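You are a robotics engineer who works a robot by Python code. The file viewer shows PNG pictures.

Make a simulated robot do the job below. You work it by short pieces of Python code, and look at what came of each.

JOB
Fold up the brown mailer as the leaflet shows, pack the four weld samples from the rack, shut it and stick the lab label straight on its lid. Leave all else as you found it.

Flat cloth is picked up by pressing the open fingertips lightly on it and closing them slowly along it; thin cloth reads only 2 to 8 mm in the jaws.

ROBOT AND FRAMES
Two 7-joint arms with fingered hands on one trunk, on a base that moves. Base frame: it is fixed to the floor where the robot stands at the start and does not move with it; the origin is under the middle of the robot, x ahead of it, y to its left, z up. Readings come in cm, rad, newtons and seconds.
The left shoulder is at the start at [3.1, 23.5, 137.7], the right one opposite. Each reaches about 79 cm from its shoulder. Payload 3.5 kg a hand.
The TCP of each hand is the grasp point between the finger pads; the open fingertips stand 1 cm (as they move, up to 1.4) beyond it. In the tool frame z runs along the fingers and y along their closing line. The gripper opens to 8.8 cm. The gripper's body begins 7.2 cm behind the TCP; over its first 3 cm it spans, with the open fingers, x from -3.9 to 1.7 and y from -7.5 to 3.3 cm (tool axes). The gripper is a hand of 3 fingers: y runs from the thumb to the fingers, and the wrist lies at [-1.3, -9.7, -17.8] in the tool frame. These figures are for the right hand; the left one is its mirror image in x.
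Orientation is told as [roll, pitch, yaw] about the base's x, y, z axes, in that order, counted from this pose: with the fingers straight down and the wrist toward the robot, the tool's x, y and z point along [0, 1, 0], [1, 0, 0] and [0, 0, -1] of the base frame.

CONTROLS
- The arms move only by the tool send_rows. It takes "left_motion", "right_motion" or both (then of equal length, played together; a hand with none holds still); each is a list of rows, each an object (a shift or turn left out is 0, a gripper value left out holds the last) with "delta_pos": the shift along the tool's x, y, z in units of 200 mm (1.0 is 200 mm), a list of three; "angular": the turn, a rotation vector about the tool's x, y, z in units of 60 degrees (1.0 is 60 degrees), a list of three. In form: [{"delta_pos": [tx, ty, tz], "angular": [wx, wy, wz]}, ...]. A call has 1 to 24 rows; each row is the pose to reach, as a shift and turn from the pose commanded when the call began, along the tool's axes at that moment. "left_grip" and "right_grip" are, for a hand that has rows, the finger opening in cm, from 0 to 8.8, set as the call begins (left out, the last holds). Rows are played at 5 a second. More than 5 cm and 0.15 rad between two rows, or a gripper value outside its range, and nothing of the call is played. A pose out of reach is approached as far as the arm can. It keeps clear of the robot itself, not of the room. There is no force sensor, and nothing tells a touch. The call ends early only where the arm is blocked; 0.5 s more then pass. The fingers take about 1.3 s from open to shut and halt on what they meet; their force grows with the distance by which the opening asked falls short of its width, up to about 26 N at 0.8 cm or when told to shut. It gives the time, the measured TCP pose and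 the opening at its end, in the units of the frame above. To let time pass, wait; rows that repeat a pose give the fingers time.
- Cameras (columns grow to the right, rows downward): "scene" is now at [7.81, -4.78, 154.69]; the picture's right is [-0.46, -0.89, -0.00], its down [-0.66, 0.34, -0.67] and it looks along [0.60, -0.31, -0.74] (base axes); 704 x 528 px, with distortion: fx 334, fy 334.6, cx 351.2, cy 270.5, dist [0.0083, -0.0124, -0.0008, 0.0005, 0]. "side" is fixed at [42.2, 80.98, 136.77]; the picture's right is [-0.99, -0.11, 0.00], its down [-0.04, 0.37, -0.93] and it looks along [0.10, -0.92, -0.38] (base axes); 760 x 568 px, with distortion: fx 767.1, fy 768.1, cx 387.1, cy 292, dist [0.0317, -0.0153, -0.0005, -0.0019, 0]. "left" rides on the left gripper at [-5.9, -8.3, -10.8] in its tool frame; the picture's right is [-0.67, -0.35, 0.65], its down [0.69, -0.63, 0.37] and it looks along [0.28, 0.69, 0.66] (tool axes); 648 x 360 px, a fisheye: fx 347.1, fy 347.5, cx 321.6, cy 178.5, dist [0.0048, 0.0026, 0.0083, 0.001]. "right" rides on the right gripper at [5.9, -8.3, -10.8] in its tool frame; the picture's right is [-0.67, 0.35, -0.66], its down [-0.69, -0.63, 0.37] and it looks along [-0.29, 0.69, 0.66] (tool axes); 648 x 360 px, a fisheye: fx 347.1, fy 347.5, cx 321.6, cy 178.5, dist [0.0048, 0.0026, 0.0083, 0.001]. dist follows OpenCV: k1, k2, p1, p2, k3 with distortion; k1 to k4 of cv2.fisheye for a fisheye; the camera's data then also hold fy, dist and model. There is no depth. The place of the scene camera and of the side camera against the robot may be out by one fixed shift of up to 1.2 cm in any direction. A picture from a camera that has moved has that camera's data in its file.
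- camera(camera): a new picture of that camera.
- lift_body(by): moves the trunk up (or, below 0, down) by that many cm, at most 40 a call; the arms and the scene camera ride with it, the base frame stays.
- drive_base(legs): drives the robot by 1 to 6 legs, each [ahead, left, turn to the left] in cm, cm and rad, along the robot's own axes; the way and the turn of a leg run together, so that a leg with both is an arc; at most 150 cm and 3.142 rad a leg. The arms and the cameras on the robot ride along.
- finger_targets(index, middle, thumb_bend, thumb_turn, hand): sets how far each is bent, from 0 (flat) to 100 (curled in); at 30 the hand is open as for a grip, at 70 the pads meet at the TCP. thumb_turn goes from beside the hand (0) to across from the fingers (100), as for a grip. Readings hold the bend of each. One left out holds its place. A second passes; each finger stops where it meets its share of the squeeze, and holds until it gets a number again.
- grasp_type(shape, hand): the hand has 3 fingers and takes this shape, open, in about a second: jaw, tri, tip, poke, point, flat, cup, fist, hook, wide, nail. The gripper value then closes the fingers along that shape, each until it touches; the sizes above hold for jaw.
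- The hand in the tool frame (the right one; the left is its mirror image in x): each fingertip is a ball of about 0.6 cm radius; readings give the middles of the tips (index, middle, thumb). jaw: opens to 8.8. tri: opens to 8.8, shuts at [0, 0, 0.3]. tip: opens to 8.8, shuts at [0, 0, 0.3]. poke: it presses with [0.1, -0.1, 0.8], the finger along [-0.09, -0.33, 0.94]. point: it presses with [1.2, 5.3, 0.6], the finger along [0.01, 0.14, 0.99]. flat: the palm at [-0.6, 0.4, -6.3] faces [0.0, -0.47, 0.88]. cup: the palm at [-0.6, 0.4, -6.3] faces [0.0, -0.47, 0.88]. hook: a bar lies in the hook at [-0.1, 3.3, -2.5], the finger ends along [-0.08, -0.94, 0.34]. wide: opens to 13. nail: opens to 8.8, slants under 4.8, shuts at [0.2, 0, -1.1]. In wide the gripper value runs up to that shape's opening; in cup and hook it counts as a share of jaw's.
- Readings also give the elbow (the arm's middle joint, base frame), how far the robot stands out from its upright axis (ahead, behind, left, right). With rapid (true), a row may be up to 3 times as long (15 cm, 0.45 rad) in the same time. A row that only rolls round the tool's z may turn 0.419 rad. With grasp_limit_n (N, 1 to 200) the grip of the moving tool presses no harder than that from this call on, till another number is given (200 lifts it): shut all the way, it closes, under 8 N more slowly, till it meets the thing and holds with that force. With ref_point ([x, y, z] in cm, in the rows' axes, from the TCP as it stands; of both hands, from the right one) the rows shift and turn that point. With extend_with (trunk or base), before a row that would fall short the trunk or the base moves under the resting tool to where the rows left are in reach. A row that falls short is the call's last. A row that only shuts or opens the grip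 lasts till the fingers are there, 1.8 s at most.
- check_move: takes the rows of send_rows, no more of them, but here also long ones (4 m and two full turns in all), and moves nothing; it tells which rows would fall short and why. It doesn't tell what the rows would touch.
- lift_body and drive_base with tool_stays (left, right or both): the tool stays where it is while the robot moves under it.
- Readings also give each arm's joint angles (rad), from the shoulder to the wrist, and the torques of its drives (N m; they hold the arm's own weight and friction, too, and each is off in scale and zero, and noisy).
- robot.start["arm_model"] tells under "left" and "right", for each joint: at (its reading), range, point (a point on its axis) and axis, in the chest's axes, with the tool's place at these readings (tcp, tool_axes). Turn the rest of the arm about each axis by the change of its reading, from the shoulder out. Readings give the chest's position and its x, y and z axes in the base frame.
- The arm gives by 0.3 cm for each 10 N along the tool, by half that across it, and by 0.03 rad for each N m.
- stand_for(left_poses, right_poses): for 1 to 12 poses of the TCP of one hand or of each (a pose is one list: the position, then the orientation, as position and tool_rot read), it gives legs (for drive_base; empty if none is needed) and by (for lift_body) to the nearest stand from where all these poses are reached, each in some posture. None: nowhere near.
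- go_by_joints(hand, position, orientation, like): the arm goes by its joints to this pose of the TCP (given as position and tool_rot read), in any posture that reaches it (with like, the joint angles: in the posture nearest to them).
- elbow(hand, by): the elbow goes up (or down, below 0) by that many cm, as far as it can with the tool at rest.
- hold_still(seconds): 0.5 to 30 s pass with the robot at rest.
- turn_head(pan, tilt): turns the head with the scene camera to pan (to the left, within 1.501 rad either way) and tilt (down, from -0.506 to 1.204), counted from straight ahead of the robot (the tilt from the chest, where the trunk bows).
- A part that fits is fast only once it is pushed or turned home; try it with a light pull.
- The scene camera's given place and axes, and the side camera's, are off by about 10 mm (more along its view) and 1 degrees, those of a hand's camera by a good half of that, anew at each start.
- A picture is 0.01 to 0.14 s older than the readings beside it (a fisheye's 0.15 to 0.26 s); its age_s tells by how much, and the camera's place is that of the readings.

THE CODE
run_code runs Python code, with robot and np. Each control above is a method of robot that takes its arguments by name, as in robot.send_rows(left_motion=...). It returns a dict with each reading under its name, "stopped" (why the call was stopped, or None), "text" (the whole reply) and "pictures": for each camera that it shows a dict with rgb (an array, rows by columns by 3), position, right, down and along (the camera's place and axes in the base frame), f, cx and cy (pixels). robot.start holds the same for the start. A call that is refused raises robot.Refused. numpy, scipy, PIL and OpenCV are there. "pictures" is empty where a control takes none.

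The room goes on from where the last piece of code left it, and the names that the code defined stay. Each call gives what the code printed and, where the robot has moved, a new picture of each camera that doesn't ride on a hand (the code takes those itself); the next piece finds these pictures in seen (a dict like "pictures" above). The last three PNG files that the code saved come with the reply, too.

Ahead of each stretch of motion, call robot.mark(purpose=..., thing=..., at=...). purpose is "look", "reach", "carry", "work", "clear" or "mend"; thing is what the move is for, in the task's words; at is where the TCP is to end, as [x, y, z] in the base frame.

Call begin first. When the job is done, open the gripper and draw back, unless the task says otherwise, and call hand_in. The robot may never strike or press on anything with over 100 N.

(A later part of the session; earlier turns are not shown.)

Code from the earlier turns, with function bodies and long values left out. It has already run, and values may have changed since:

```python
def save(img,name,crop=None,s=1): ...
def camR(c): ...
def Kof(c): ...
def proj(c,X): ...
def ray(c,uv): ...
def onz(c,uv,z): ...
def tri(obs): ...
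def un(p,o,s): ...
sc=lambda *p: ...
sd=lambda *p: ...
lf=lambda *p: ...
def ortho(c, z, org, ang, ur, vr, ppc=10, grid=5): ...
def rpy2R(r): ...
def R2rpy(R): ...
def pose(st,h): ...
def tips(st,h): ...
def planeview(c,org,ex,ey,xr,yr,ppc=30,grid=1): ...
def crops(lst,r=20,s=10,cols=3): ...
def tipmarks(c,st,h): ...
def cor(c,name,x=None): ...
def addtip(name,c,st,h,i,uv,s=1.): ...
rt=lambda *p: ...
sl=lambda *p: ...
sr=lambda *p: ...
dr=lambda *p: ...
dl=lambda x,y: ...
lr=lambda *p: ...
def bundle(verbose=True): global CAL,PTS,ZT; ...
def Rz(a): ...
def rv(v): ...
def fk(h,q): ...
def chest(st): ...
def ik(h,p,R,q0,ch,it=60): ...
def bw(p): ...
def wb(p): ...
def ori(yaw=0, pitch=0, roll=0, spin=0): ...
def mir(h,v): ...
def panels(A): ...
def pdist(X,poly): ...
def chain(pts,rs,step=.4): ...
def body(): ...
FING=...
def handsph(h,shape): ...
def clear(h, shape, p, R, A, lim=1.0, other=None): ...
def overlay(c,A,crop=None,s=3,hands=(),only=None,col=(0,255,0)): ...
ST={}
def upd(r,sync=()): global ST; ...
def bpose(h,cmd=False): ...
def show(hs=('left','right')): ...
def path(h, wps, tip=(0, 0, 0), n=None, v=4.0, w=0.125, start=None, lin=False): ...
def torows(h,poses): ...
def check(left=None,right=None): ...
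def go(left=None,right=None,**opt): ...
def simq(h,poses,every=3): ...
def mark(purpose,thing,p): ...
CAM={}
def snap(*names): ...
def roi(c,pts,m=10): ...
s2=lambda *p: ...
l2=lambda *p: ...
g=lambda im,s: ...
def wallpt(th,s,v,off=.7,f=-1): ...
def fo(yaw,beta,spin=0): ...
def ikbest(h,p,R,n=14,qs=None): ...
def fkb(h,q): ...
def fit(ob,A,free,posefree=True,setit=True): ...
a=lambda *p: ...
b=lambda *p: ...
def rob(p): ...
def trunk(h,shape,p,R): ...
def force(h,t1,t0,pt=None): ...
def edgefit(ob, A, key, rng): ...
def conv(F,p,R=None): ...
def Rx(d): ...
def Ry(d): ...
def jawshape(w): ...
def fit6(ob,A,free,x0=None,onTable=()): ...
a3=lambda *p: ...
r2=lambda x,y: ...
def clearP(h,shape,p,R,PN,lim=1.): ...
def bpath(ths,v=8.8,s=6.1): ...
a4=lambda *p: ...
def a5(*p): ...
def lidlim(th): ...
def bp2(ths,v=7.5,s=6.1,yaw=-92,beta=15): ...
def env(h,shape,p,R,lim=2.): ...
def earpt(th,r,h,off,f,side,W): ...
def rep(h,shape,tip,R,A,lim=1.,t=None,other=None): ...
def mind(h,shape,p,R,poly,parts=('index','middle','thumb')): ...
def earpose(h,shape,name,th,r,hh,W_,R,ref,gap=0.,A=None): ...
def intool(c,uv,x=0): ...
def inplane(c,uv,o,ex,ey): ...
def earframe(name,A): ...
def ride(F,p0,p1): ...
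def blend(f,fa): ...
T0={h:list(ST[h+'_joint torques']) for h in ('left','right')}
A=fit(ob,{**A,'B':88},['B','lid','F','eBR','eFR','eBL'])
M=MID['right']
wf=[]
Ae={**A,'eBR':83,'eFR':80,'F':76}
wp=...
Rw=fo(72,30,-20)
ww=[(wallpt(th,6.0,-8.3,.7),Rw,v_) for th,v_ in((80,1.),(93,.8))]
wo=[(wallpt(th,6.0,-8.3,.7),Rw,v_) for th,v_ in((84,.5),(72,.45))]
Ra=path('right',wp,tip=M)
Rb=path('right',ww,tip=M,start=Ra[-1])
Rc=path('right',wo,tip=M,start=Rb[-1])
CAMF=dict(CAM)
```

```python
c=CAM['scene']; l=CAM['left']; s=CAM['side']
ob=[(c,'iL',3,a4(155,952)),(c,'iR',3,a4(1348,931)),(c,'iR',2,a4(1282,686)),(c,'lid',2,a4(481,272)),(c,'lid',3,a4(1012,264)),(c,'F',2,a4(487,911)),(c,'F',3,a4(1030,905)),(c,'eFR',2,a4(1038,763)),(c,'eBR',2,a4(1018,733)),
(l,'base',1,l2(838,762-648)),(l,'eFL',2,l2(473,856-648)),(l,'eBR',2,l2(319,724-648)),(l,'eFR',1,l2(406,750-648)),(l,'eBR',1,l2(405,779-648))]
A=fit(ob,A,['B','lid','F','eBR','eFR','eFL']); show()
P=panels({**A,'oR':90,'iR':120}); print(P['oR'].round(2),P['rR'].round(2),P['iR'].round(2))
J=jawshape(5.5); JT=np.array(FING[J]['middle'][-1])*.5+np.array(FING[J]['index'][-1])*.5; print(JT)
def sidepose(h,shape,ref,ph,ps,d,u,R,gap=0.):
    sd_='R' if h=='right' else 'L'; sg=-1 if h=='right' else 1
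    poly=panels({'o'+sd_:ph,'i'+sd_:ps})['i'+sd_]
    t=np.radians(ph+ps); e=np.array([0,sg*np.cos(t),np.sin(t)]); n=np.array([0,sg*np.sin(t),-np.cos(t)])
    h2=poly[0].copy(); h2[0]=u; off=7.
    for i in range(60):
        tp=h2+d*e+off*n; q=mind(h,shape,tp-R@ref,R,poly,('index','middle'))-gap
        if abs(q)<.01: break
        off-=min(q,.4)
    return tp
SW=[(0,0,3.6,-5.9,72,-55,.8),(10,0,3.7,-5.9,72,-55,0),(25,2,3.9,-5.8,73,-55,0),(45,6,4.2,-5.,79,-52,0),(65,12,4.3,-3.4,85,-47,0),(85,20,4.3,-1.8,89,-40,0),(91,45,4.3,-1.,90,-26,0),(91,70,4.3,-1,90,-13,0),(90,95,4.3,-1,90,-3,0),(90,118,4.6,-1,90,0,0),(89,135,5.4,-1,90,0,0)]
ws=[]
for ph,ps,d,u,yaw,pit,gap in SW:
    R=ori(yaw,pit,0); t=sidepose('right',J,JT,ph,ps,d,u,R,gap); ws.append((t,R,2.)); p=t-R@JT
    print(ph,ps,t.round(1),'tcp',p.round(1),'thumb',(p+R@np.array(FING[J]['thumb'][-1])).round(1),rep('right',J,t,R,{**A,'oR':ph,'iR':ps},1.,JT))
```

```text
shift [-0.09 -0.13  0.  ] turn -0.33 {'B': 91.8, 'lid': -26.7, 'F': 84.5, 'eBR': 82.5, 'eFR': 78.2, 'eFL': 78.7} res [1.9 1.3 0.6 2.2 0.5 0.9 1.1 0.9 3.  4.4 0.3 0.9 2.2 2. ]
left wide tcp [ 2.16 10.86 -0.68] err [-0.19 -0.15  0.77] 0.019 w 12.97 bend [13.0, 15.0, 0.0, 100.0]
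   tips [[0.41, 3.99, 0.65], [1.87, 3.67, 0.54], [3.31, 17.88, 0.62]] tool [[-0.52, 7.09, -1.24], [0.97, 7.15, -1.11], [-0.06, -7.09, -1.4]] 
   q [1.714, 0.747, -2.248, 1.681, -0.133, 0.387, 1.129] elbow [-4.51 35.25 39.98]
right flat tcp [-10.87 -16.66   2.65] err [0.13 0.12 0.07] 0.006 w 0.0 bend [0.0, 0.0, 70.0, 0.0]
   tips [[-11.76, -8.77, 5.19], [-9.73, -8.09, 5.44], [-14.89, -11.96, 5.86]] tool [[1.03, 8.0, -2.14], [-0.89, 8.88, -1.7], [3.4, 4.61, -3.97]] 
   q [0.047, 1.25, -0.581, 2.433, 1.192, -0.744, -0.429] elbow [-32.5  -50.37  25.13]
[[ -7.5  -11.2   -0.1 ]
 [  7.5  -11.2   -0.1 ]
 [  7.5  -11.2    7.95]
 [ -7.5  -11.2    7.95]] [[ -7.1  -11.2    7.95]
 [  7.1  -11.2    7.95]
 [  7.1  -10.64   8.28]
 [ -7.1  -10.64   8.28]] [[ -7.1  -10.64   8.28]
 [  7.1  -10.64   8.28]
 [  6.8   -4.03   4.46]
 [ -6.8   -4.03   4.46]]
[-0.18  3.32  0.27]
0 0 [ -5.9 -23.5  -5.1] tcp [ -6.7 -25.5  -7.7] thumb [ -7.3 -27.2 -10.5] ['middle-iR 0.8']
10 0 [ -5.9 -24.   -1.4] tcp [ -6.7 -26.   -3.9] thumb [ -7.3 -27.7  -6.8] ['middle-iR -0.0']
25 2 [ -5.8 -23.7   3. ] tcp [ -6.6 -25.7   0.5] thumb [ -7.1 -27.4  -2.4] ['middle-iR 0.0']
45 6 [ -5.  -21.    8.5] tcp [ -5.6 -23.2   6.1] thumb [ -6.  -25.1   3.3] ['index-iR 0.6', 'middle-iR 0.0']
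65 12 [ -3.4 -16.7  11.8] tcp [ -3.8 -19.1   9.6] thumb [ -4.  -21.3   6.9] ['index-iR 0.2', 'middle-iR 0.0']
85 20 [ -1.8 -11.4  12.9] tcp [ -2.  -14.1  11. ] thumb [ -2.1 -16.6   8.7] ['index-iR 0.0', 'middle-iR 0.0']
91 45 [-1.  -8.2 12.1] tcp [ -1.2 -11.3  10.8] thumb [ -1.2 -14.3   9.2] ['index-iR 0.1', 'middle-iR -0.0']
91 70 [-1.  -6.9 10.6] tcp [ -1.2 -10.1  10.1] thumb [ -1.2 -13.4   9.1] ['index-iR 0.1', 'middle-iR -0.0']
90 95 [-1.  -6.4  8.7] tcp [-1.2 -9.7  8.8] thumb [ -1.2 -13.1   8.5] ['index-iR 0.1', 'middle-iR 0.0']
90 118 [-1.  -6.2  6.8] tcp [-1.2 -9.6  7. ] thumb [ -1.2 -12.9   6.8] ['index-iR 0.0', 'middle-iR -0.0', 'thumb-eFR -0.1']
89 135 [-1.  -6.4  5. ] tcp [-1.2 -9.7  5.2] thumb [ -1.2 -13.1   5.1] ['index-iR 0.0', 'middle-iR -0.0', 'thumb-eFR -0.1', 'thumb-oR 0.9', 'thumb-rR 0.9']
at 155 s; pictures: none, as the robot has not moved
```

```python
R0=ori(72,-45,0); p0=np.array([-12.5,-29.,-6.])
Ra=path('right',[(np.array([-13.,-23,.5]),ori(72,-22,0),3.),(p0,R0,3.)]); print(len(Ra)); simq('right',Ra,2)
for p,R in Ra: print(p.round(1),clear('right','flat',p,R,A,1.5)+env('right','flat',p,R,3))
print(clear('right','jaw',p0,R0,A,2.5))
Rb=path('right',[(np.array([-8.,-24.,-5.3]),ori(72,-53,0),2.),(ws[0][0],ws[0][1],1.2)],tip=JT,start=Ra[-1])
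Rc=path('right',ws[1:4],tip=JT,start=Rb[-1]); print(len(Rb),len(Rc)); simq('right',Ra+Rb+Rc,3)
for p,R in Rb: print(p.round(1),clear('right','jaw',p,R,A,1.5),clear('right',J,p,R,A,1.5))
check(right=Ra+Rb+Rc)
```

```text
0.0 elb [-36. -36.   9.] wr [-13. -48.  -3.]
right 25 [ 0.07  0.37  0.39  1.09  2.84 -2.61 -1.06] e1.7 elb [-34. -37.  10.] wr [-11. -48.  -4.]
right 26 [ 0.11  0.39  0.33  1.    2.84 -2.64 -1.16] e3.5 elb [-32. -37.  10.] wr [-10. -47.  -5.]
right 27 [ 0.16  0.42  0.24  0.93  2.84 -2.64 -1.27] e5.0 elb [-31. -37.  10.] wr [ -8. -46.  -6.]
right 28 [ 0.21  0.44  0.15  0.89  2.84 -2.64 -1.37] e6.1 elb [-29. -37.  10.] wr [ -6. -44.  -6.]
right 29 [ 0.3   0.44  0.11  0.74  2.84 -2.74 -1.45] e7.7 elb [-26. -36.  11.] wr [ -5. -44.  -7.]
right 30 [ 0.34  0.45  0.01  0.73  2.84 -2.74 -1.55] e8.4 elb [-25. -36.  11.] wr [ -2. -42.  -6.]
right 31 [ 0.73  0.42 -0.2   0.05  2.84 -2.84 -1.94] e8.4 elb [-14. -31.  15.] wr [  2. -41.  -6.]
right 32 [ 0.77  0.41 -0.31  0.05  2.84 -2.84 -2.05] e9.0 elb [-13. -30.  16.] wr [  4. -39.  -6.]
right 33 [ 0.8   0.39 -0.43  0.05  2.84 -2.84 -2.18] e9.5 elb [-12. -29.  16.] wr [  5. -38.  -5.]
right 34 [ 0.83  0.37 -0.55  0.05  2.84 -2.84 -2.32] e9.9 elb [-12. -28.  16.] wr [  7. -36.  -4.]
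right 35 [ 0.82  0.37 -0.51  0.05  2.84 -2.84 -2.27] e9.9 elb [-12. -28.  16.] wr [  6. -37.  -5.]
right 36 [ 0.79  0.39 -0.37  0.05  2.84 -2.84 -2.13] e9.6 elb [-12. -29.  16.] wr [  5. -38.  -5.]
right 37 [ 0.77  0.4  -0.24  0.05  2.84 -2.84 -1.99] e9.0 elb [-13. -30.  16.] wr [  4. -39.  -6.]
right 38 [ 0.74  0.42 -0.12  0.05  2.84 -2.84 -1.86] e8.3 elb [-13. -31.  15.] wr [  2. -41.  -7.]
right 39 [ 0.71  0.43 -0.01  0.05  2.84 -2.84 -1.75] e7.3 elb [-14. -32.  15.] wr [  1. -42.  -7.]
right 40 [ 0.68  0.44  0.09  0.05  2.84 -2.84 -1.64] e6.2 elb [-15. -32.  15.] wr [ -1. -43.  -8.]
right 41 [ 0.65  0.45  0.18  0.05  2.84 -2.84 -1.55] e5.0 elb [-16. -33.  15.] wr [ -2. -44.  -8.]
right 42 [ 0.62  0.45  0.27  0.05  2.84 -2.84 -1.47] e3.8 elb [-16. -34.  14.] wr [ -3. -45.  -9.]
right 43 [ 0.6   0.46  0.34  0.05  2.84 -2.84 -1.4 ] e2.8 elb [-17. -34.  14.] wr [ -5. -45.  -9.]
right 44 [ 0.57  0.47  0.41  0.05  2.84 -2.84 -1.33] e2.6 elb [-18. -35.  14.] wr [ -6. -46. -10.]
right 45 [ 0.55  0.47  0.47  0.05  2.84 -2.84 -1.27] e3.3 elb [-19. -35.  13.] wr [ -7. -47. -10.]
right 46 [ 0.53  0.47  0.45  0.05  2.83 -2.75 -1.3 ] e4.7 elb [-19. -35.  13.] wr [ -9. -47. -11.]
right 47 [ 0.54  0.49  0.53  0.05  2.84 -2.84 -1.18] e5.6 elb [-19. -36.  14.] wr [ -8. -48. -10.]
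right 48 [ 0.56  0.5   0.53  0.05  2.84 -2.84 -1.15] e6.7 elb [-18. -36.  14.] wr [ -7. -48.  -9.]
right 49 [ 0.59  0.51  0.53  0.05  2.84 -2.84 -1.11] e7.9 elb [-18. -36.  15.] wr [ -6. -48.  -9.]
right 50 [ 0.61  0.51  0.53  0.05  2.84 -2.84 -1.08] e9.1 elb [-17. -36.  15.] wr [ -4. -48.  -8.]
right 51 [ 0.64  0.52  0.51  0.05  2.84 -2.84 -1.04] e10.3 elb [-16. -36.  16.] wr [ -3. -48.  -7.]
right 52 [ 0.68  0.52  0.48  0.05  2.84 -2.84 -1.  ] e11.4 elb [-15. -36.  16.] wr [ -1. -48.  -5.]
right 53 [ 0.73  0.52  0.45  0.05  2.84 -2.84 -0.96] e12.4 elb [-14. -35.  17.] wr [  1. -47.  -4.]
right 54 [ 0.77  0.51  0.42  0.05  2.84 -2.84 -0.93] e13.3 elb [-13. -35.  18.] wr [  4. -46.  -3.]
[-11.8 -28.7  -6.3] [] []
[-11.1 -28.3  -6.7] [] []
[-10.4 -27.9  -6.9] [] []
[ -9.7 -27.5  -7.2] ['wrist-table -0.6'] ['wrist-table -0.6']
[ -9.1 -27.   -7.4] ['flange-table -0.2', 'wrist-table -3.1'] ['flange-table -0.2', 'wrist-table -3.1']
[ -8.4 -26.6  -7.5] ['flange-table -1.3', 'wrist-table -5.5', 'palm-table 1.3'] ['flange-table -1.3', 'wrist-table -5.5', 'palm-table 1.3']
[ -7.9 -26.1  -7.6] ['flange-table -1.3', 'wrist-table -5.5', 'palm-table -0.1', 'cam-table 1.0'] ['flange-table -1.3', 'wrist-table -5.5', 'palm-table -0.1', 'cam-table 1.0']
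[ -7.3 -25.6  -7.7] ['flange-table -1.3', 'wrist-table -5.5', 'palm-table -1.2', 'cam-table -0.8', 'thumb-table 0.6'] ['flange-table -1.3', 'wrist-table -5.5', 'palm-table -1.2', 'cam-table -0.8', 'thumb-table 0.9']
[ -6.8 -25.1  -7.7] ['flange-table -1.3', 'wrist-table -5.5', 'palm-table -1.2', 'cam-table -2.2', 'thumb-table -0.3'] ['flange-table -1.3', 'wrist-table -5.5', 'palm-table -1.2', 'cam-table -2.2', 'thumb-table -0.3']
[ -6.3 -24.7  -7.7] ['flange-table -1.3', 'wrist-table -5.5', 'palm-table -1.2', 'cam-table -2.3', 'middle-iR 1.5', 'middle-table 1.5', 'thumb-table -1.4'] ['flange-table -1.3', 'wrist-table -5.5', 'palm-table -1.2', 'cam-table -2.3', 'middle-table 1.5', 'thumb-table -1.4']
[ -5.9 -24.2  -7.6] ['flange-table -1.3', 'wrist-table -5.5', 'palm-table -1.2', 'cam-table -2.3', 'middle-table 0.8', 'thumb-table -1.4'] ['flange-table -1.3', 'wrist-table -5.5', 'palm-table -1.2', 'cam-table -2.3', 'middle-table 0.8', 'thumb-table -1.4']
[ -5.5 -23.8  -7.4] ['flange-table -1.3', 'wrist-table -5.5', 'palm-table -1.2', 'cam-table -2.3', 'index-table 1.2', 'middle-table 0.2', 'thumb-table -1.4'] ['flange-table -1.3', 'wrist-table -5.5', 'palm-table -1.2', 'cam-table -2.3', 'index-table 1.2', 'middle-table 0.2', 'thumb-table -1.4']
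[ -5.3 -23.8  -7.5] ['flange-table -1.3', 'wrist-table -5.5', 'palm-table -1.2', 'cam-table -2.3', 'index-table 1.1', 'middle-table 0.1', 'thumb-table -1.4'] ['flange-table -1.3', 'wrist-table -5.5', 'palm-table -1.2', 'cam-table -2.3', 'index-table 1.1', 'middle-table 0.1', 'thumb-table -1.4']
[ -5.3 -24.   -7.7] ['flange-table -1.3', 'wrist-table -5.5', 'palm-table -1.2', 'cam-table -2.3', 'middle-iR 1.4', 'middle-table 0.3', 'thumb-table -1.4'] ['flange-table -1.3', 'wrist-table -5.5', 'palm-table -1.2', 'cam-table -2.3', 'middle-table 0.3', 'thumb-table -1.4']
[ -5.3 -24.3  -7.8] ['flange-table -1.3', 'wrist-table -5.5', 'palm-table -1.2', 'cam-table -2.3', 'middle-iR 1.3', 'middle-table 0.5', 'thumb-table -1.4'] ['flange-table -1.3', 'wrist-table -5.5', 'palm-table -1.2', 'cam-table -2.3', 'middle-table 0.5', 'thumb-table -1.4']
[ -5.3 -24.5  -7.9] ['flange-table -1.3', 'wrist-table -5.5', 'palm-table -1.2', 'cam-table -2.3', 'middle-iR 1.1', 'middle-table 0.7', 'thumb-table -1.4'] ['flange-table -1.3', 'wrist-table -5.5', 'palm-table -1.2', 'cam-table -2.3', 'middle-table 0.7', 'thumb-table -1.4']
[ -5.4 -24.7  -8. ] ['flange-table -1.3', 'wrist-table -5.5', 'palm-table -1.2', 'cam-table -1.0', 'middle-iR 1.0', 'middle-table 0.9', 'thumb-table -0.9'] ['flange-table -1.3', 'wrist-table -5.5', 'palm-table -1.2', 'cam-table -1.0', 'middle-table 0.9', 'thumb-table -0.7']
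[ -5.5 -24.9  -8.1] ['flange-table -1.3', 'wrist-table -5.5', 'palm-table -1.2', 'cam-table -0.8', 'middle-iR 0.9', 'middle-table 1.2', 'thumb-table -0.6'] ['flange-table -1.3', 'wrist-table -5.5', 'palm-table -1.2', 'cam-table -0.8', 'middle-table 1.2', 'thumb-table -0.0']
[ -5.7 -25.   -8.1] ['flange-table -1.3', 'wrist-table -5.5', 'palm-table -1.1', 'cam-table 0.7', 'middle-iR 0.8', 'middle-table 1.4', 'thumb-table 0.0'] ['flange-table -1.3', 'wrist-table -5.5', 'palm-table -1.1', 'cam-table 0.7', 'middle-table 1.4', 'thumb-table 0.6']
[ -5.8 -25.2  -8.1] ['flange-table -1.3', 'wrist-table -5.2', 'palm-table 0.0', 'middle-iR 0.7', 'thumb-table 0.7'] ['flange-table -1.3', 'wrist-table -5.2', 'palm-table 0.0', 'middle-iR 1.5', 'thumb-table 1.1']
[ -6.  -25.3  -8. ] ['flange-table -1.3', 'wrist-table -3.0', 'palm-table 1.1', 'middle-iR 0.6', 'thumb-table 1.4'] ['flange-table -1.3', 'wrist-table -3.0', 'palm-table 1.1', 'middle-iR 1.4']
[ -6.3 -25.4  -7.9] ['flange-table 0.1', 'wrist-table -0.9', 'middle-iR 0.5'] ['flange-table 0.1', 'wrist-table -0.9', 'middle-iR 1.2']
[ -6.5 -25.4  -7.8] ['flange-table 1.4', 'wrist-table 1.2', 'middle-iR 0.4', 'middle-table 1.3'] ['flange-table 1.4', 'wrist-table 1.2', 'middle-iR 1.0', 'middle-table 1.5']
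[ -6.7 -25.5  -7.7] ['middle-iR 0.3', 'middle-table 1.0'] ['middle-iR 0.8', 'middle-table 1.3']
check n=55: right hand would fall short: row 14, 15, 16, 17, 18, 19 (row 14: joint 6 at its end (1 is at the shoulder); short by 1.8 cm and 0.297 rad; another posture of the arm reaches the last pose; with extend_with the robot looks for a place from which the rows are in reach)
right fingertips at the last pose, as now bent (base frame): [[30.3, -38.4, 94.2], [32.3, -38.8, 94.5], [26.3, -40.0, 92.7]]
at 155 s; pictures: scene, side
```

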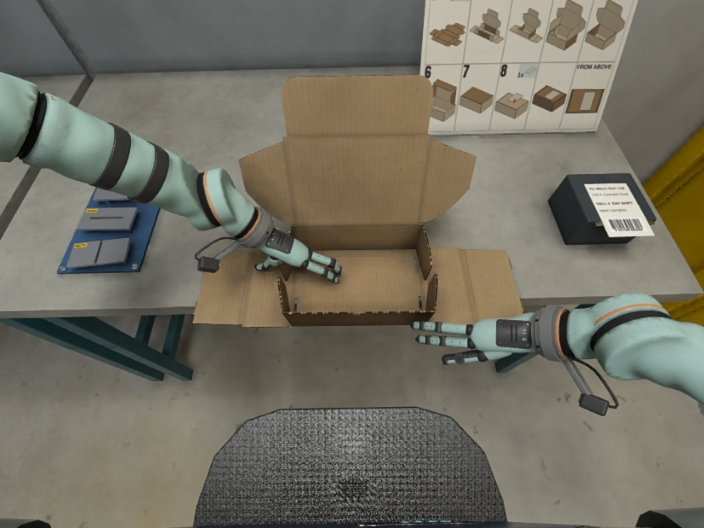

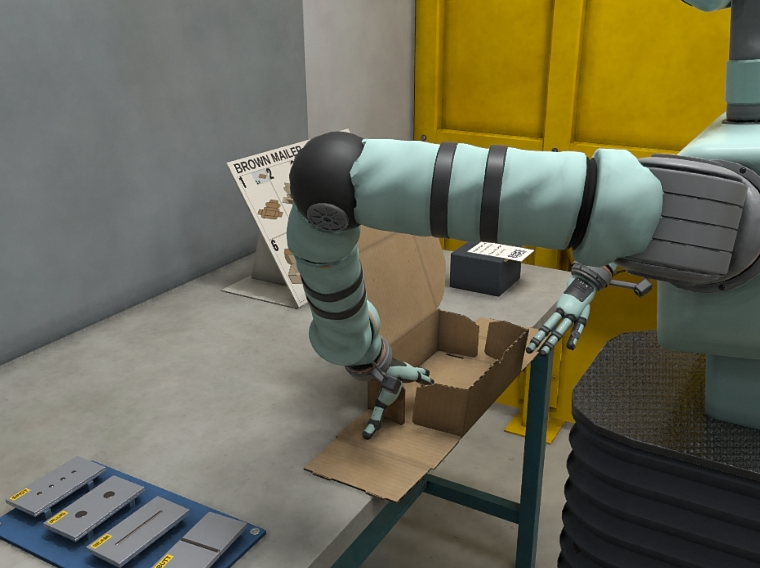

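```python
import types,builtins
def gl(code):
    s=set(code.co_names)
    for k in code.co_consts:
        if isinstance(k,types.CodeType): s|=gl(k)
    return s
used={}
for n,f in list(globals().items()):
    if isinstance(f,types.FunctionType) and f.__globals__ is globals():
        for k in gl(f.__code__):
            if k in globals() and not isinstance(globals()[k],(types.FunctionType,types.ModuleType,type)): used.setdefault(k,[]).append(n)
print(used)
R0=np.array([[0,1,0],[1,0,0],[0,0,-1.]])
print(ori(90,0,0).round(2)); show()
p,R=bpose('right',True); print(np.abs(R-fo(72,30,-20)).max())
```

```text
{'R0': ['rpy2R', 'R2rpy', 'ori'], 'CAL': ['cor', 'bundle'], 'KN': ['addtip', 'bundle'], 'r_': ['bundle', 'ik', 'chain', 'body', 'fit', 'fit6'], 'UN': ['bundle'], 'x': ['bundle', 'fit', 'fit6'], 'FLAT': ['bundle'], 'PTS': ['bundle'], 'ZT': ['bundle'], 'AM': ['fk', 'ik', 'ikbest'], 'BOX': ['bw', 'wb', 'bpose', 'show', 'go', 'simq', 'ikbest', 'fkb', 'fit', 'force', 'conv', 'blend'], 'roll': ['pdist', 'overlay'], 'FING': ['handsph', 'jawshape'], 'TN': ['clear'], 'TD': ['clear'], 'CMD': ['upd', 'bpose', 'show', 'go'], 'ST': ['upd', 'bpose', 'show', 'go', 'simq', 'ikbest', 'fkb', 'rob', 'force'], 'robot': ['check', 'go', 'mark', 'snap'], 'HIST': ['go'], 'CAM': ['snap'], 'FD': ['fo'], 'pr': ['lidlim'], 'A': ['lidlim'], 'Rr': ['lidlim'], 'OBS': ['env'], 'MID': ['rep'], 'R': ['intool'], 'p': ['intool'], 'BT': ['blend']}
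[[-1.  0.  0.]
 [ 0.  1.  0.]
 [ 0.  0. -1.]]
left wide tcp [ 2.16 10.86 -0.68] err [-0.19 -0.15  0.77] 0.019 w 12.97 bend [13.0, 15.0, 0.0, 100.0]
   tips [[0.41, 3.99, 0.65], [1.87, 3.67, 0.54], [3.31, 17.88, 0.62]] tool [[-0.52, 7.09, -1.24], [0.97, 7.15, -1.11], [-0.06, -7.09, -1.4]] 
   q [1.714, 0.747, -2.248, 1.681, -0.133, 0.387, 1.129] elbow [-4.51 35.25 39.98]
right flat tcp [-10.87 -16.66   2.65] err [0.13 0.12 0.07] 0.006 w 0.0 bend [0.0, 0.0, 70.0, 0.0]
   tips [[-11.76, -8.77, 5.19], [-9.73, -8.09, 5.44], [-14.89, -11.96, 5.86]] tool [[1.03, 8.0, -2.14], [-0.89, 8.88, -1.7], [3.4, 4.61, -3.97]] 
   q [0.047, 1.25, -0.581, 2.433, 1.192, -0.744, -0.429] elbow [-32.5  -50.37  25.13]
0.0057333301859274766
at 155 s; pictures: none, as the robot has not moved
```

```python
def sideplan(h,SW,shape=None,ref=None,verbose=True):
    out=[]; sd_='R' if h=='right' else 'L'
    for ph,ps,d,u,yaw,pit,gap in SW:
        R=ori(yaw if h=='right' else -yaw,pit,0); t=sidepose(h,shape,ref,ph,ps,d,u,R,gap); out.append((t,R,2.)); p=t-R@ref
        if verbose: print(ph,ps,t.round(1),'tcp',p.round(1),rep(h,shape,t,R,{**A,'o'+sd_:ph,'i'+sd_:ps},1.,ref))
    return out
SW=[(0,0,3.5,-5.9,62,-52,.8),(10,0,3.6,-5.9,62,-52,0),(25,2,3.9,-5.8,65,-52,0),(45,6,4.2,-5.,74,-50,0),(65,12,4.3,-3.4,83,-46,0),(85,20,4.3,-1.8,89,-40,0),(91,45,4.3,-1.,90,-26,0),(91,70,4.3,-1,90,-13,0),(90,95,4.3,-1,90,-3,0),(90,118,4.6,-1,90,0,0),(89,135,5.4,-1,90,0,0)]
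ws=sideplan('right',SW,J,JT)
Rq=ori(62,-45,0); pq=np.array([-13.5,-28.,-6.])
Ra=path('right',[(np.array([-13.,-22.5,-.5]),ori(68,-24,0),3.),(pq,Rq,3.)]); print(len(Ra))
for p,R in Ra: print(p.round(1),clear('right','flat',p,R,A,1.5)+env('right','flat',p,R,3))
print(clear('right','jaw',pq,Rq,A,2.5))
Rb=path('right',[(np.array([-8.,-24.,-5.3]),ori(62,-50,0),2.),(ws[0][0],ws[0][1],1.2)],tip=JT,start=Ra[-1])
Rc=path('right',ws[1:4],tip=JT,start=Rb[-1]); Rd=path('right',ws[4:],tip=JT,start=Rc[-1]); print(len(Rb),len(Rc),len(Rd)); simq('right',Ra+Rb+Rc+Rd,3)
for p,R in Rb: print(p.round(1),clear('right','jaw',p,R,A,1.5),clear('right',J,p,R,A,1.5))
check(right=(Ra+Rb+Rc+Rd)[1::2])
```

```text
0 0 [ -5.9 -23.4  -5.4] tcp [ -7.1 -25.3  -7.8] ['middle-iR 0.8']
10 0 [ -5.9 -23.9  -1.6] tcp [ -7.1 -25.9  -4. ] ['middle-iR 0.0']
25 2 [ -5.8 -23.8   2.9] tcp [ -6.9 -25.8   0.5] ['middle-iR -0.0']
45 6 [ -5.  -21.1   8.5] tcp [ -5.8 -23.3   6.1] ['index-iR 0.6', 'middle-iR 0.0']
65 12 [ -3.4 -16.7  11.8] tcp [ -3.9 -19.1   9.6] ['index-iR 0.2', 'middle-iR 0.0']
85 20 [ -1.8 -11.4  12.9] tcp [ -2.  -14.1  11. ] ['index-iR 0.0', 'middle-iR 0.0']
91 45 [-1.  -8.2 12.1] tcp [ -1.2 -11.3  10.8] ['index-iR 0.1', 'middle-iR -0.0']
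91 70 [-1.  -6.9 10.6] tcp [ -1.2 -10.1  10.1] ['index-iR 0.1', 'middle-iR -0.0']
90 95 [-1.  -6.4  8.7] tcp [-1.2 -9.7  8.8] ['index-iR 0.1', 'middle-iR 0.0']
90 118 [-1.  -6.2  6.8] tcp [-1.2 -9.6  7. ] ['index-iR 0.0', 'middle-iR -0.0', 'thumb-eFR -0.1']
89 135 [-1.  -6.4  5. ] tcp [-1.2 -9.7  5.2] ['index-iR 0.0', 'middle-iR -0.0', 'thumb-eFR -0.1', 'thumb-oR 0.9', 'thumb-rR 0.9']
7
[-11.7 -18.1   2.1] ['middle-F 1.2', 'middle-eFR 1.2']
[-12.3 -19.6   1.4] ['middle-F 1.3', 'middle-eFR 1.3']
[-12.7 -21.1   0.5] []
[-13.  -22.7  -0.6] []
[-13.3 -24.4  -2.1] []
[-13.4 -26.1  -3.9] []
[-13.5 -28.   -6. ] []
[]
5 8 13
right 0 [-0.02  1.35 -0.58  2.38  1.36 -0.52 -0.63] e0.0 elb [-34. -51.  28.] wr [-17. -30.  18.]
right 3 [-0.31  1.24 -0.36  2.1   2.4  -0.6  -1.51] e0.0 elb [-40. -50.  26.] wr [-18. -38.  11.]
right 6 [-0.37  0.79 -0.11  1.57  2.84 -1.3  -1.75] e0.0 elb [-45. -43.  16.] wr [-21. -46.  -0.]
right 9 [-0.2   0.66 -0.13  1.39  2.84 -1.41 -1.72] e0.0 elb [-41. -40.  13.] wr [-17. -44.  -4.]
right 12 [-0.16  0.65 -0.1   1.4   2.84 -1.41 -1.67] e0.0 elb [-40. -40.  12.] wr [-15. -44.  -3.]
right 15 [-0.21  0.75 -0.06  1.6   2.84 -1.34 -1.57] e0.0 elb [-41. -43.  14.] wr [-15. -44.   3.]
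right 18 [-0.17  0.86 -0.07  1.74  2.83 -1.32 -1.43] e0.0 elb [-39. -45.  17.] wr [-11. -44.   8.]
right 21 [-0.01  0.96 -0.16  1.84  2.77 -1.27 -1.27] e0.0 elb [-34. -47.  18.] wr [ -7. -40.  14.]
right 24 [ 0.22  0.99 -0.32  1.89  2.63 -1.21 -1.11] e0.0 elb [-28. -46.  19.] wr [ -2. -35.  18.]
right 27 [ 0.53  1.06 -0.58  1.99  2.26 -1.07 -0.77] e0.0 elb [-22. -46.  23.] wr [  0. -27.  23.]
right 30 [ 0.83  1.06 -0.87  2.07  1.9  -1.16 -0.28] e0.0 elb [-16. -44.  26.] wr [  0. -20.  26.]
right 32 [ 0.81  1.01 -0.93  2.02  1.8  -1.17 -0.27] e0.0 elb [-16. -43.  25.] wr [  0. -19.  23.]
[-11.8 -27.1  -6.8] [] []
[-10.3 -26.4  -7.4] ['middle-iR 1.4'] []
[ -9.1 -25.9  -7.7] ['middle-iR 0.6'] ['middle-iR 1.4']
[ -8.  -25.5  -7.8] ['middle-iR 0.4'] ['middle-iR 1.0']
[ -7.1 -25.3  -7.8] ['middle-iR 0.5', 'middle-table 0.9'] ['middle-iR 0.8', 'middle-table 1.4']
check n=16: every row is in reach
right fingertips at the last pose, as now bent (base frame): [[41.0, -23.1, 89.7], [43.1, -23.1, 89.3], [37.5, -25.3, 91.6]]
at 155 s; pictures: scene, side
```

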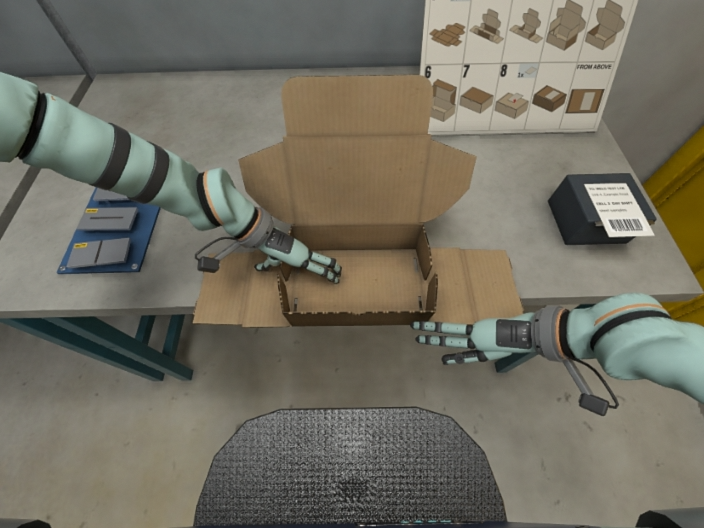

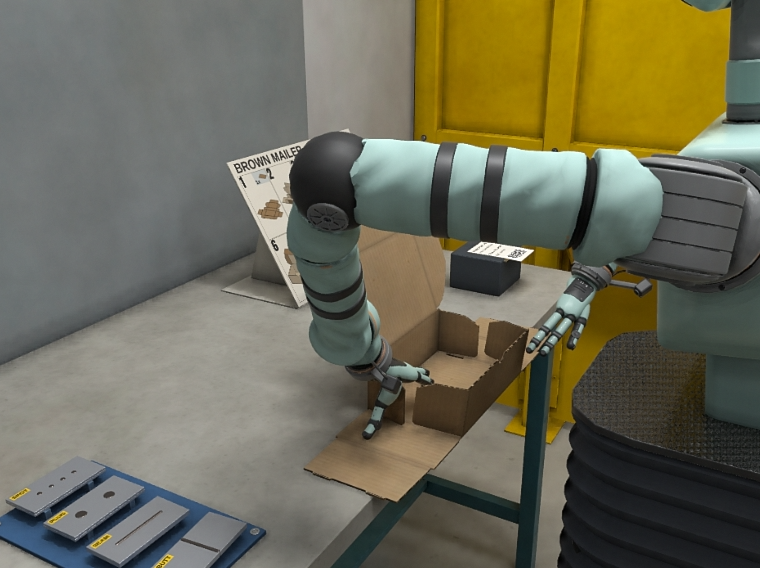

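```python
mark('reach','right side wall of the mailer',Rb[-1][0]); go(right=Ra)
upd(robot.grasp_type(shape='jaw',hand='right'))
go(right=Rb,right_grip=5.5); show(['right'])
snap('right','scene'); C0=dict(CAM)
mark('work','right side wall of the mailer',Rc[-1][0]); go(right=Rc)
show(); print(force('left',ST['left_joint torques'],T0['left']))
snap('scene','side','left','right')
A.update(oR=45,iR=6)
save(overlay(CAM['scene'],A,(150,60,600,400),3.1),'s1.png')
save(np.vstack([overlay(CAM['left'],A,None,1.8,only=['oR','iR']),overlay(CAM['right'],A,None,1.8,only=['oR','iR'])]),'s3.png')
```

```text
right jaw tcp [ -7.04 -25.22  -7.78] err [0.08 0.09 0.04] 0.004 w 5.62 bend [45.0, 45.0, 44.0, 99.0]
   tips [[-6.44, -22.99, -5.35], [-5.07, -23.68, -5.39], [-7.87, -26.88, -10.66]] tool [[0.51, 3.3, 0.29], [-1.02, 3.28, 0.34], [-0.04, -3.41, 0.3]] 
   q [-0.138, 0.475, 0.077, 1.344, 2.667, -1.58, -1.531] elbow [-39.34 -36.71   9.36]
left wide tcp [ 2.16 10.85 -0.66] err [-0.19 -0.16  0.79] 0.017 w 12.93 bend [13.0, 15.0, 0.0, 100.0]
   tips [[0.42, 3.98, 0.67], [1.88, 3.66, 0.56], [3.41, 17.88, 0.53]] tool [[-0.52, 7.09, -1.24], [0.97, 7.15, -1.11], [0.03, -7.12, -1.29]] 
   q [1.728, 0.75, -2.251, 1.689, -0.133, 0.389, 1.134] elbow [-4.36 35.15 40.01]
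right jaw tcp [ -5.71 -23.28   6.2 ] err [ 0.11 -0.01  0.12] 0.005 w 5.68 bend [45.0, 45.0, 43.0, 99.0]
   tips [[-5.54, -20.88, 8.54], [-4.19, -21.26, 8.5], [-6.23, -25.17, 3.4]] tool [[0.51, 3.3, 0.29], [-0.89, 3.28, 0.32], [-0.04, -3.41, 0.3]] 
   q [-0.138, 0.719, 0.075, 1.799, 2.667, -1.459, -1.161] elbow [-38.41 -42.24  13.44]
[ 2.51 -3.22 16.79]
at 161 s; pictures: scene, side, s1.png, s3.png
```

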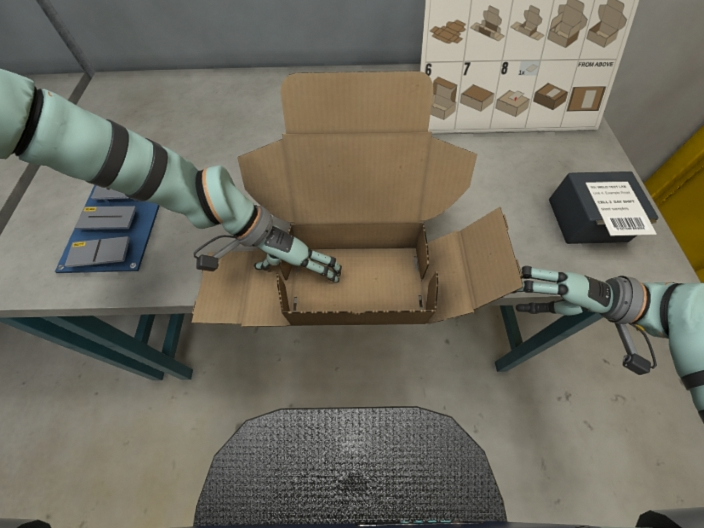

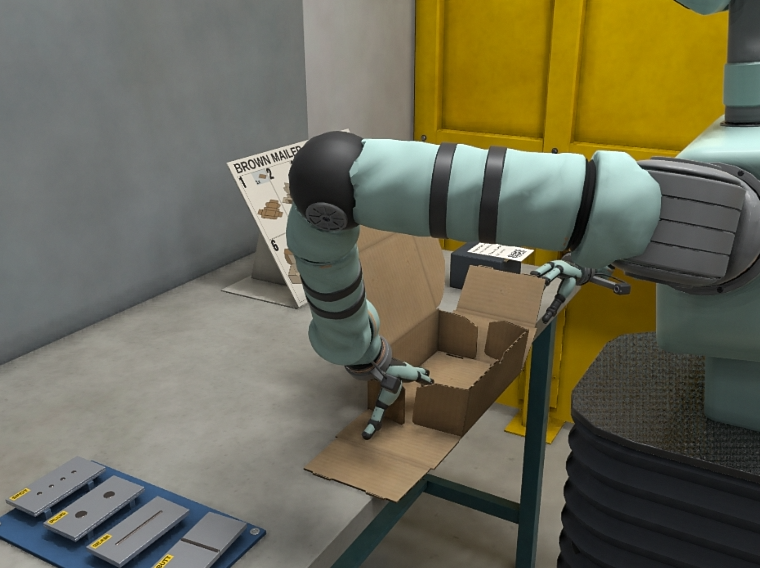

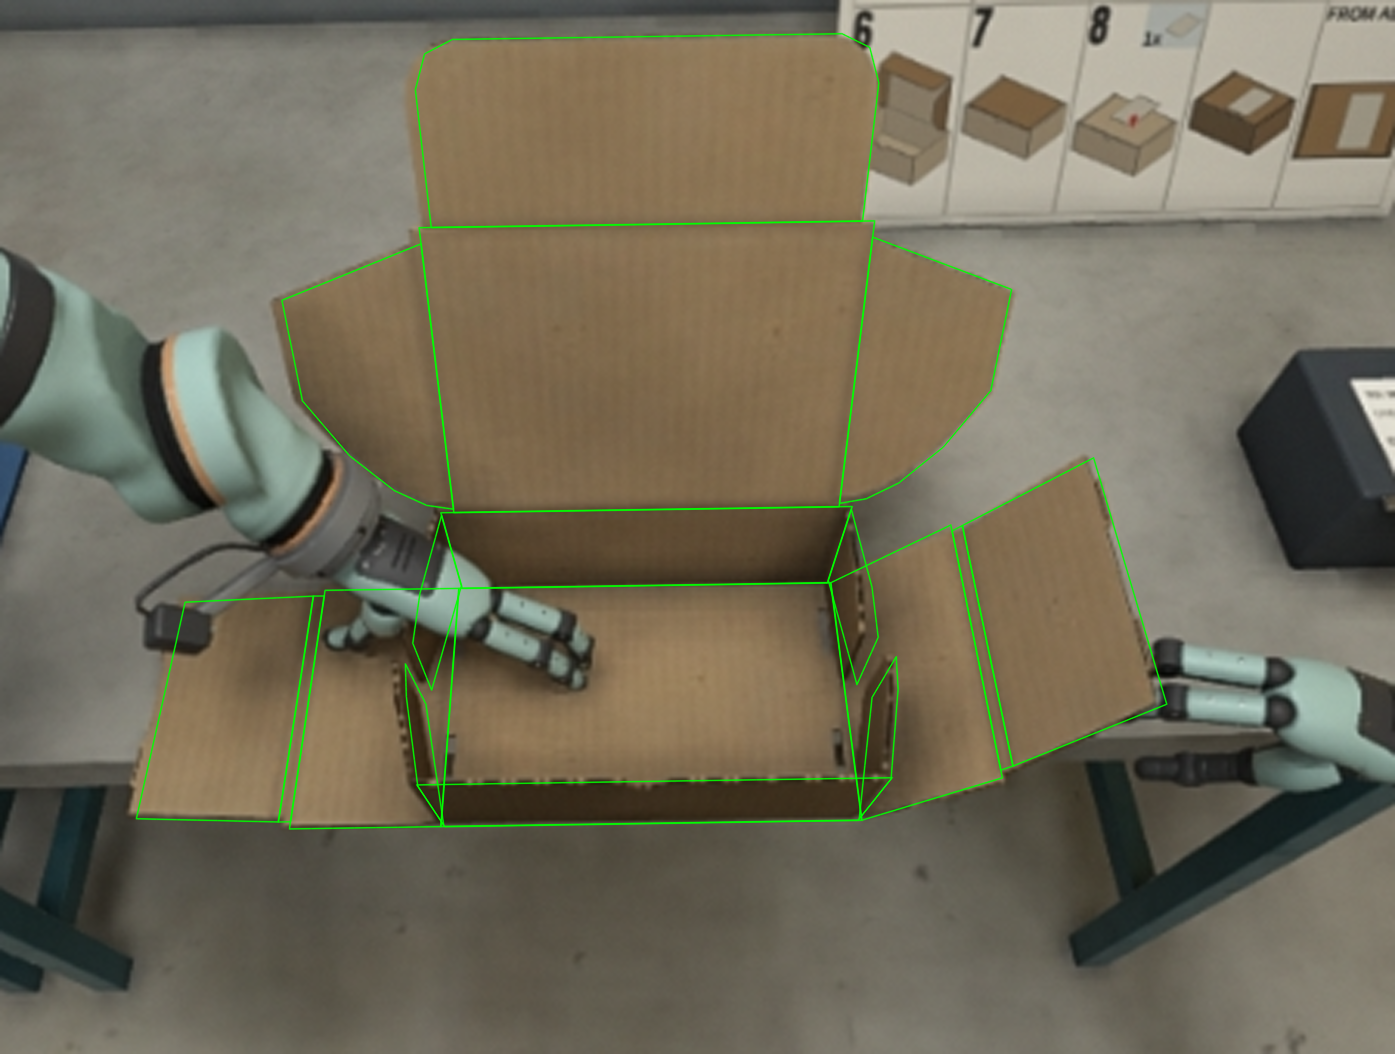

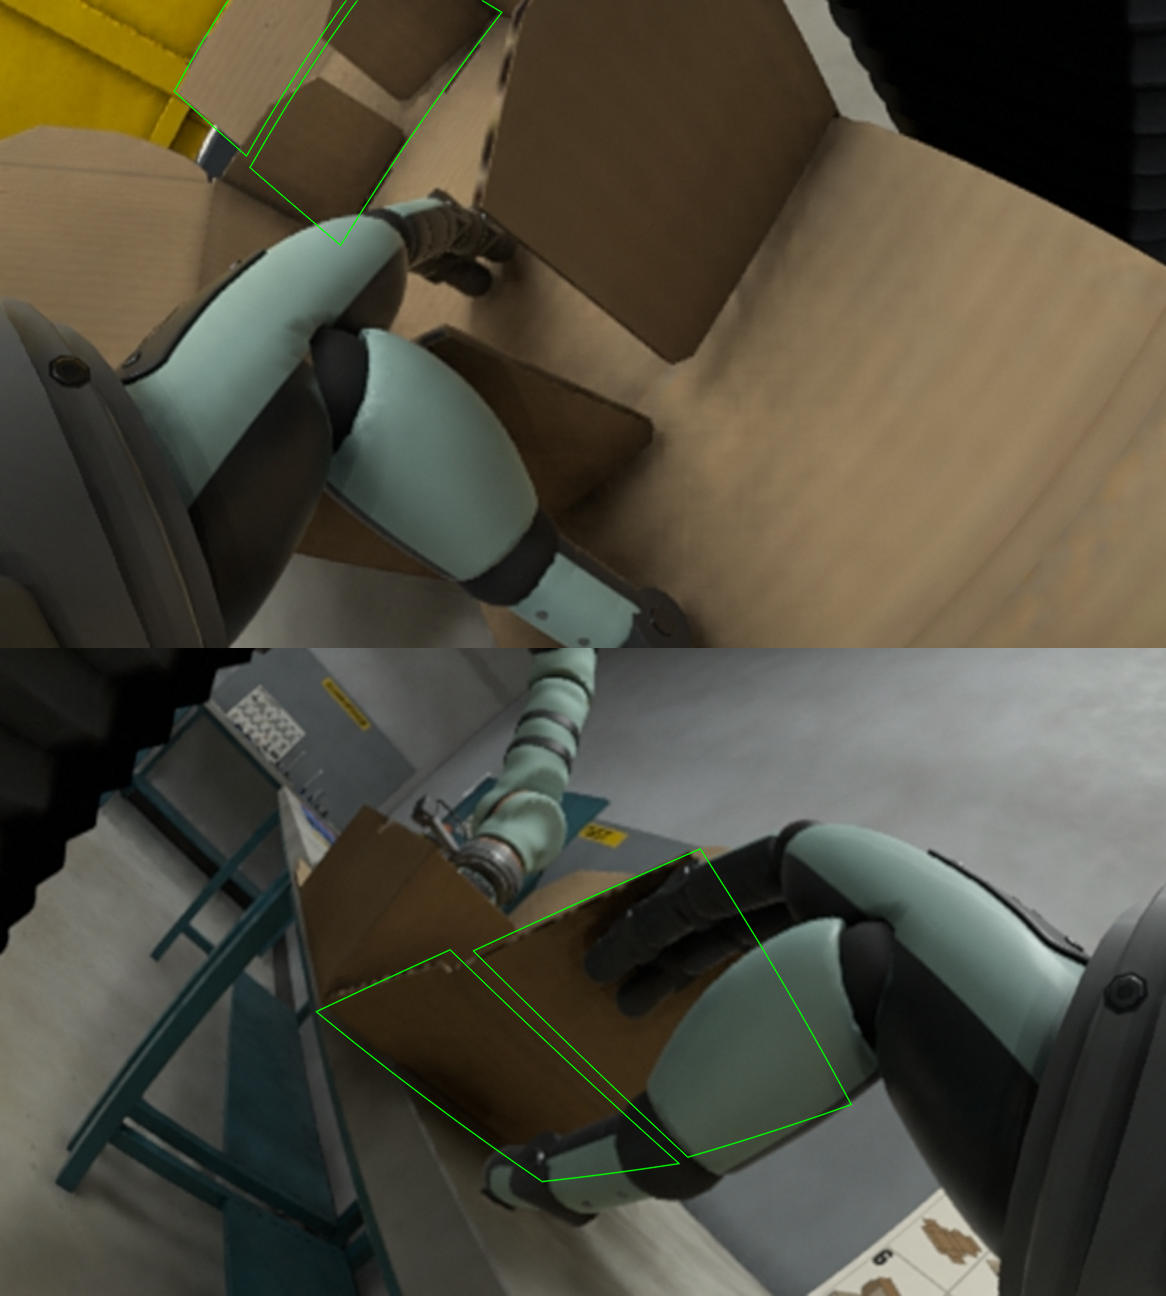

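```python
Rd=path('right',ws[4:8],tip=JT); print(len(Rd))
T0['right']=list(ST['right_joint torques'])
mark('work','right side wall of the mailer',Rd[-1][0]); go(right=Rd)
show(); print(force('left',ST['left_joint torques'],T0['left']))
snap('scene','side','left','right')
A.update(oR=91,iR=70,eBR=90,eFR=90)
save(overlay(CAM['scene'],A,(230,150,530,350),4.6),'s1.png')
save(np.vstack([overlay(CAM['left'],A,None,1.8,only=['oR','iR']),overlay(CAM['right'],A,None,1.8,only=['oR','iR'])]),'s3.png')
save(CAM['side']['rgb'],'s2.png',(400,250,600,420),6)
```

```text
10
left wide tcp [ 2.18 10.89 -0.69] err [-0.17 -0.12  0.76] 0.019 w 12.94 bend [13.0, 15.0, 0.0, 100.0]
   tips [[0.43, 4.02, 0.63], [1.89, 3.7, 0.52], [3.42, 17.92, 0.51]] tool [[-0.52, 7.09, -1.24], [0.97, 7.15, -1.11], [0.03, -7.12, -1.29]] 
   q [1.728, 0.75, -2.253, 1.695, -0.133, 0.38, 1.134] elbow [-4.36 35.15 40.01]
right jaw tcp [ -1.   -10.19  10.26] err [ 0.19 -0.05  0.18] 0.003 w 5.68 bend [45.0, 45.0, 43.0, 99.0]
   tips [[-1.52, -6.91, 10.72], [-0.12, -6.92, 10.68], [-0.95, -13.45, 9.2]] tool [[0.51, 3.3, 0.29], [-0.89, 3.28, 0.32], [-0.04, -3.41, 0.3]] 
   q [0.576, 0.92, -0.515, 2.047, 2.005, -1.346, -0.363] elbow [-19.54 -43.72  19.93]
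[ 1.82 -2.27 17.18]
at 164 s; pictures: scene, side, s1.png, s3.png, s2.png
```

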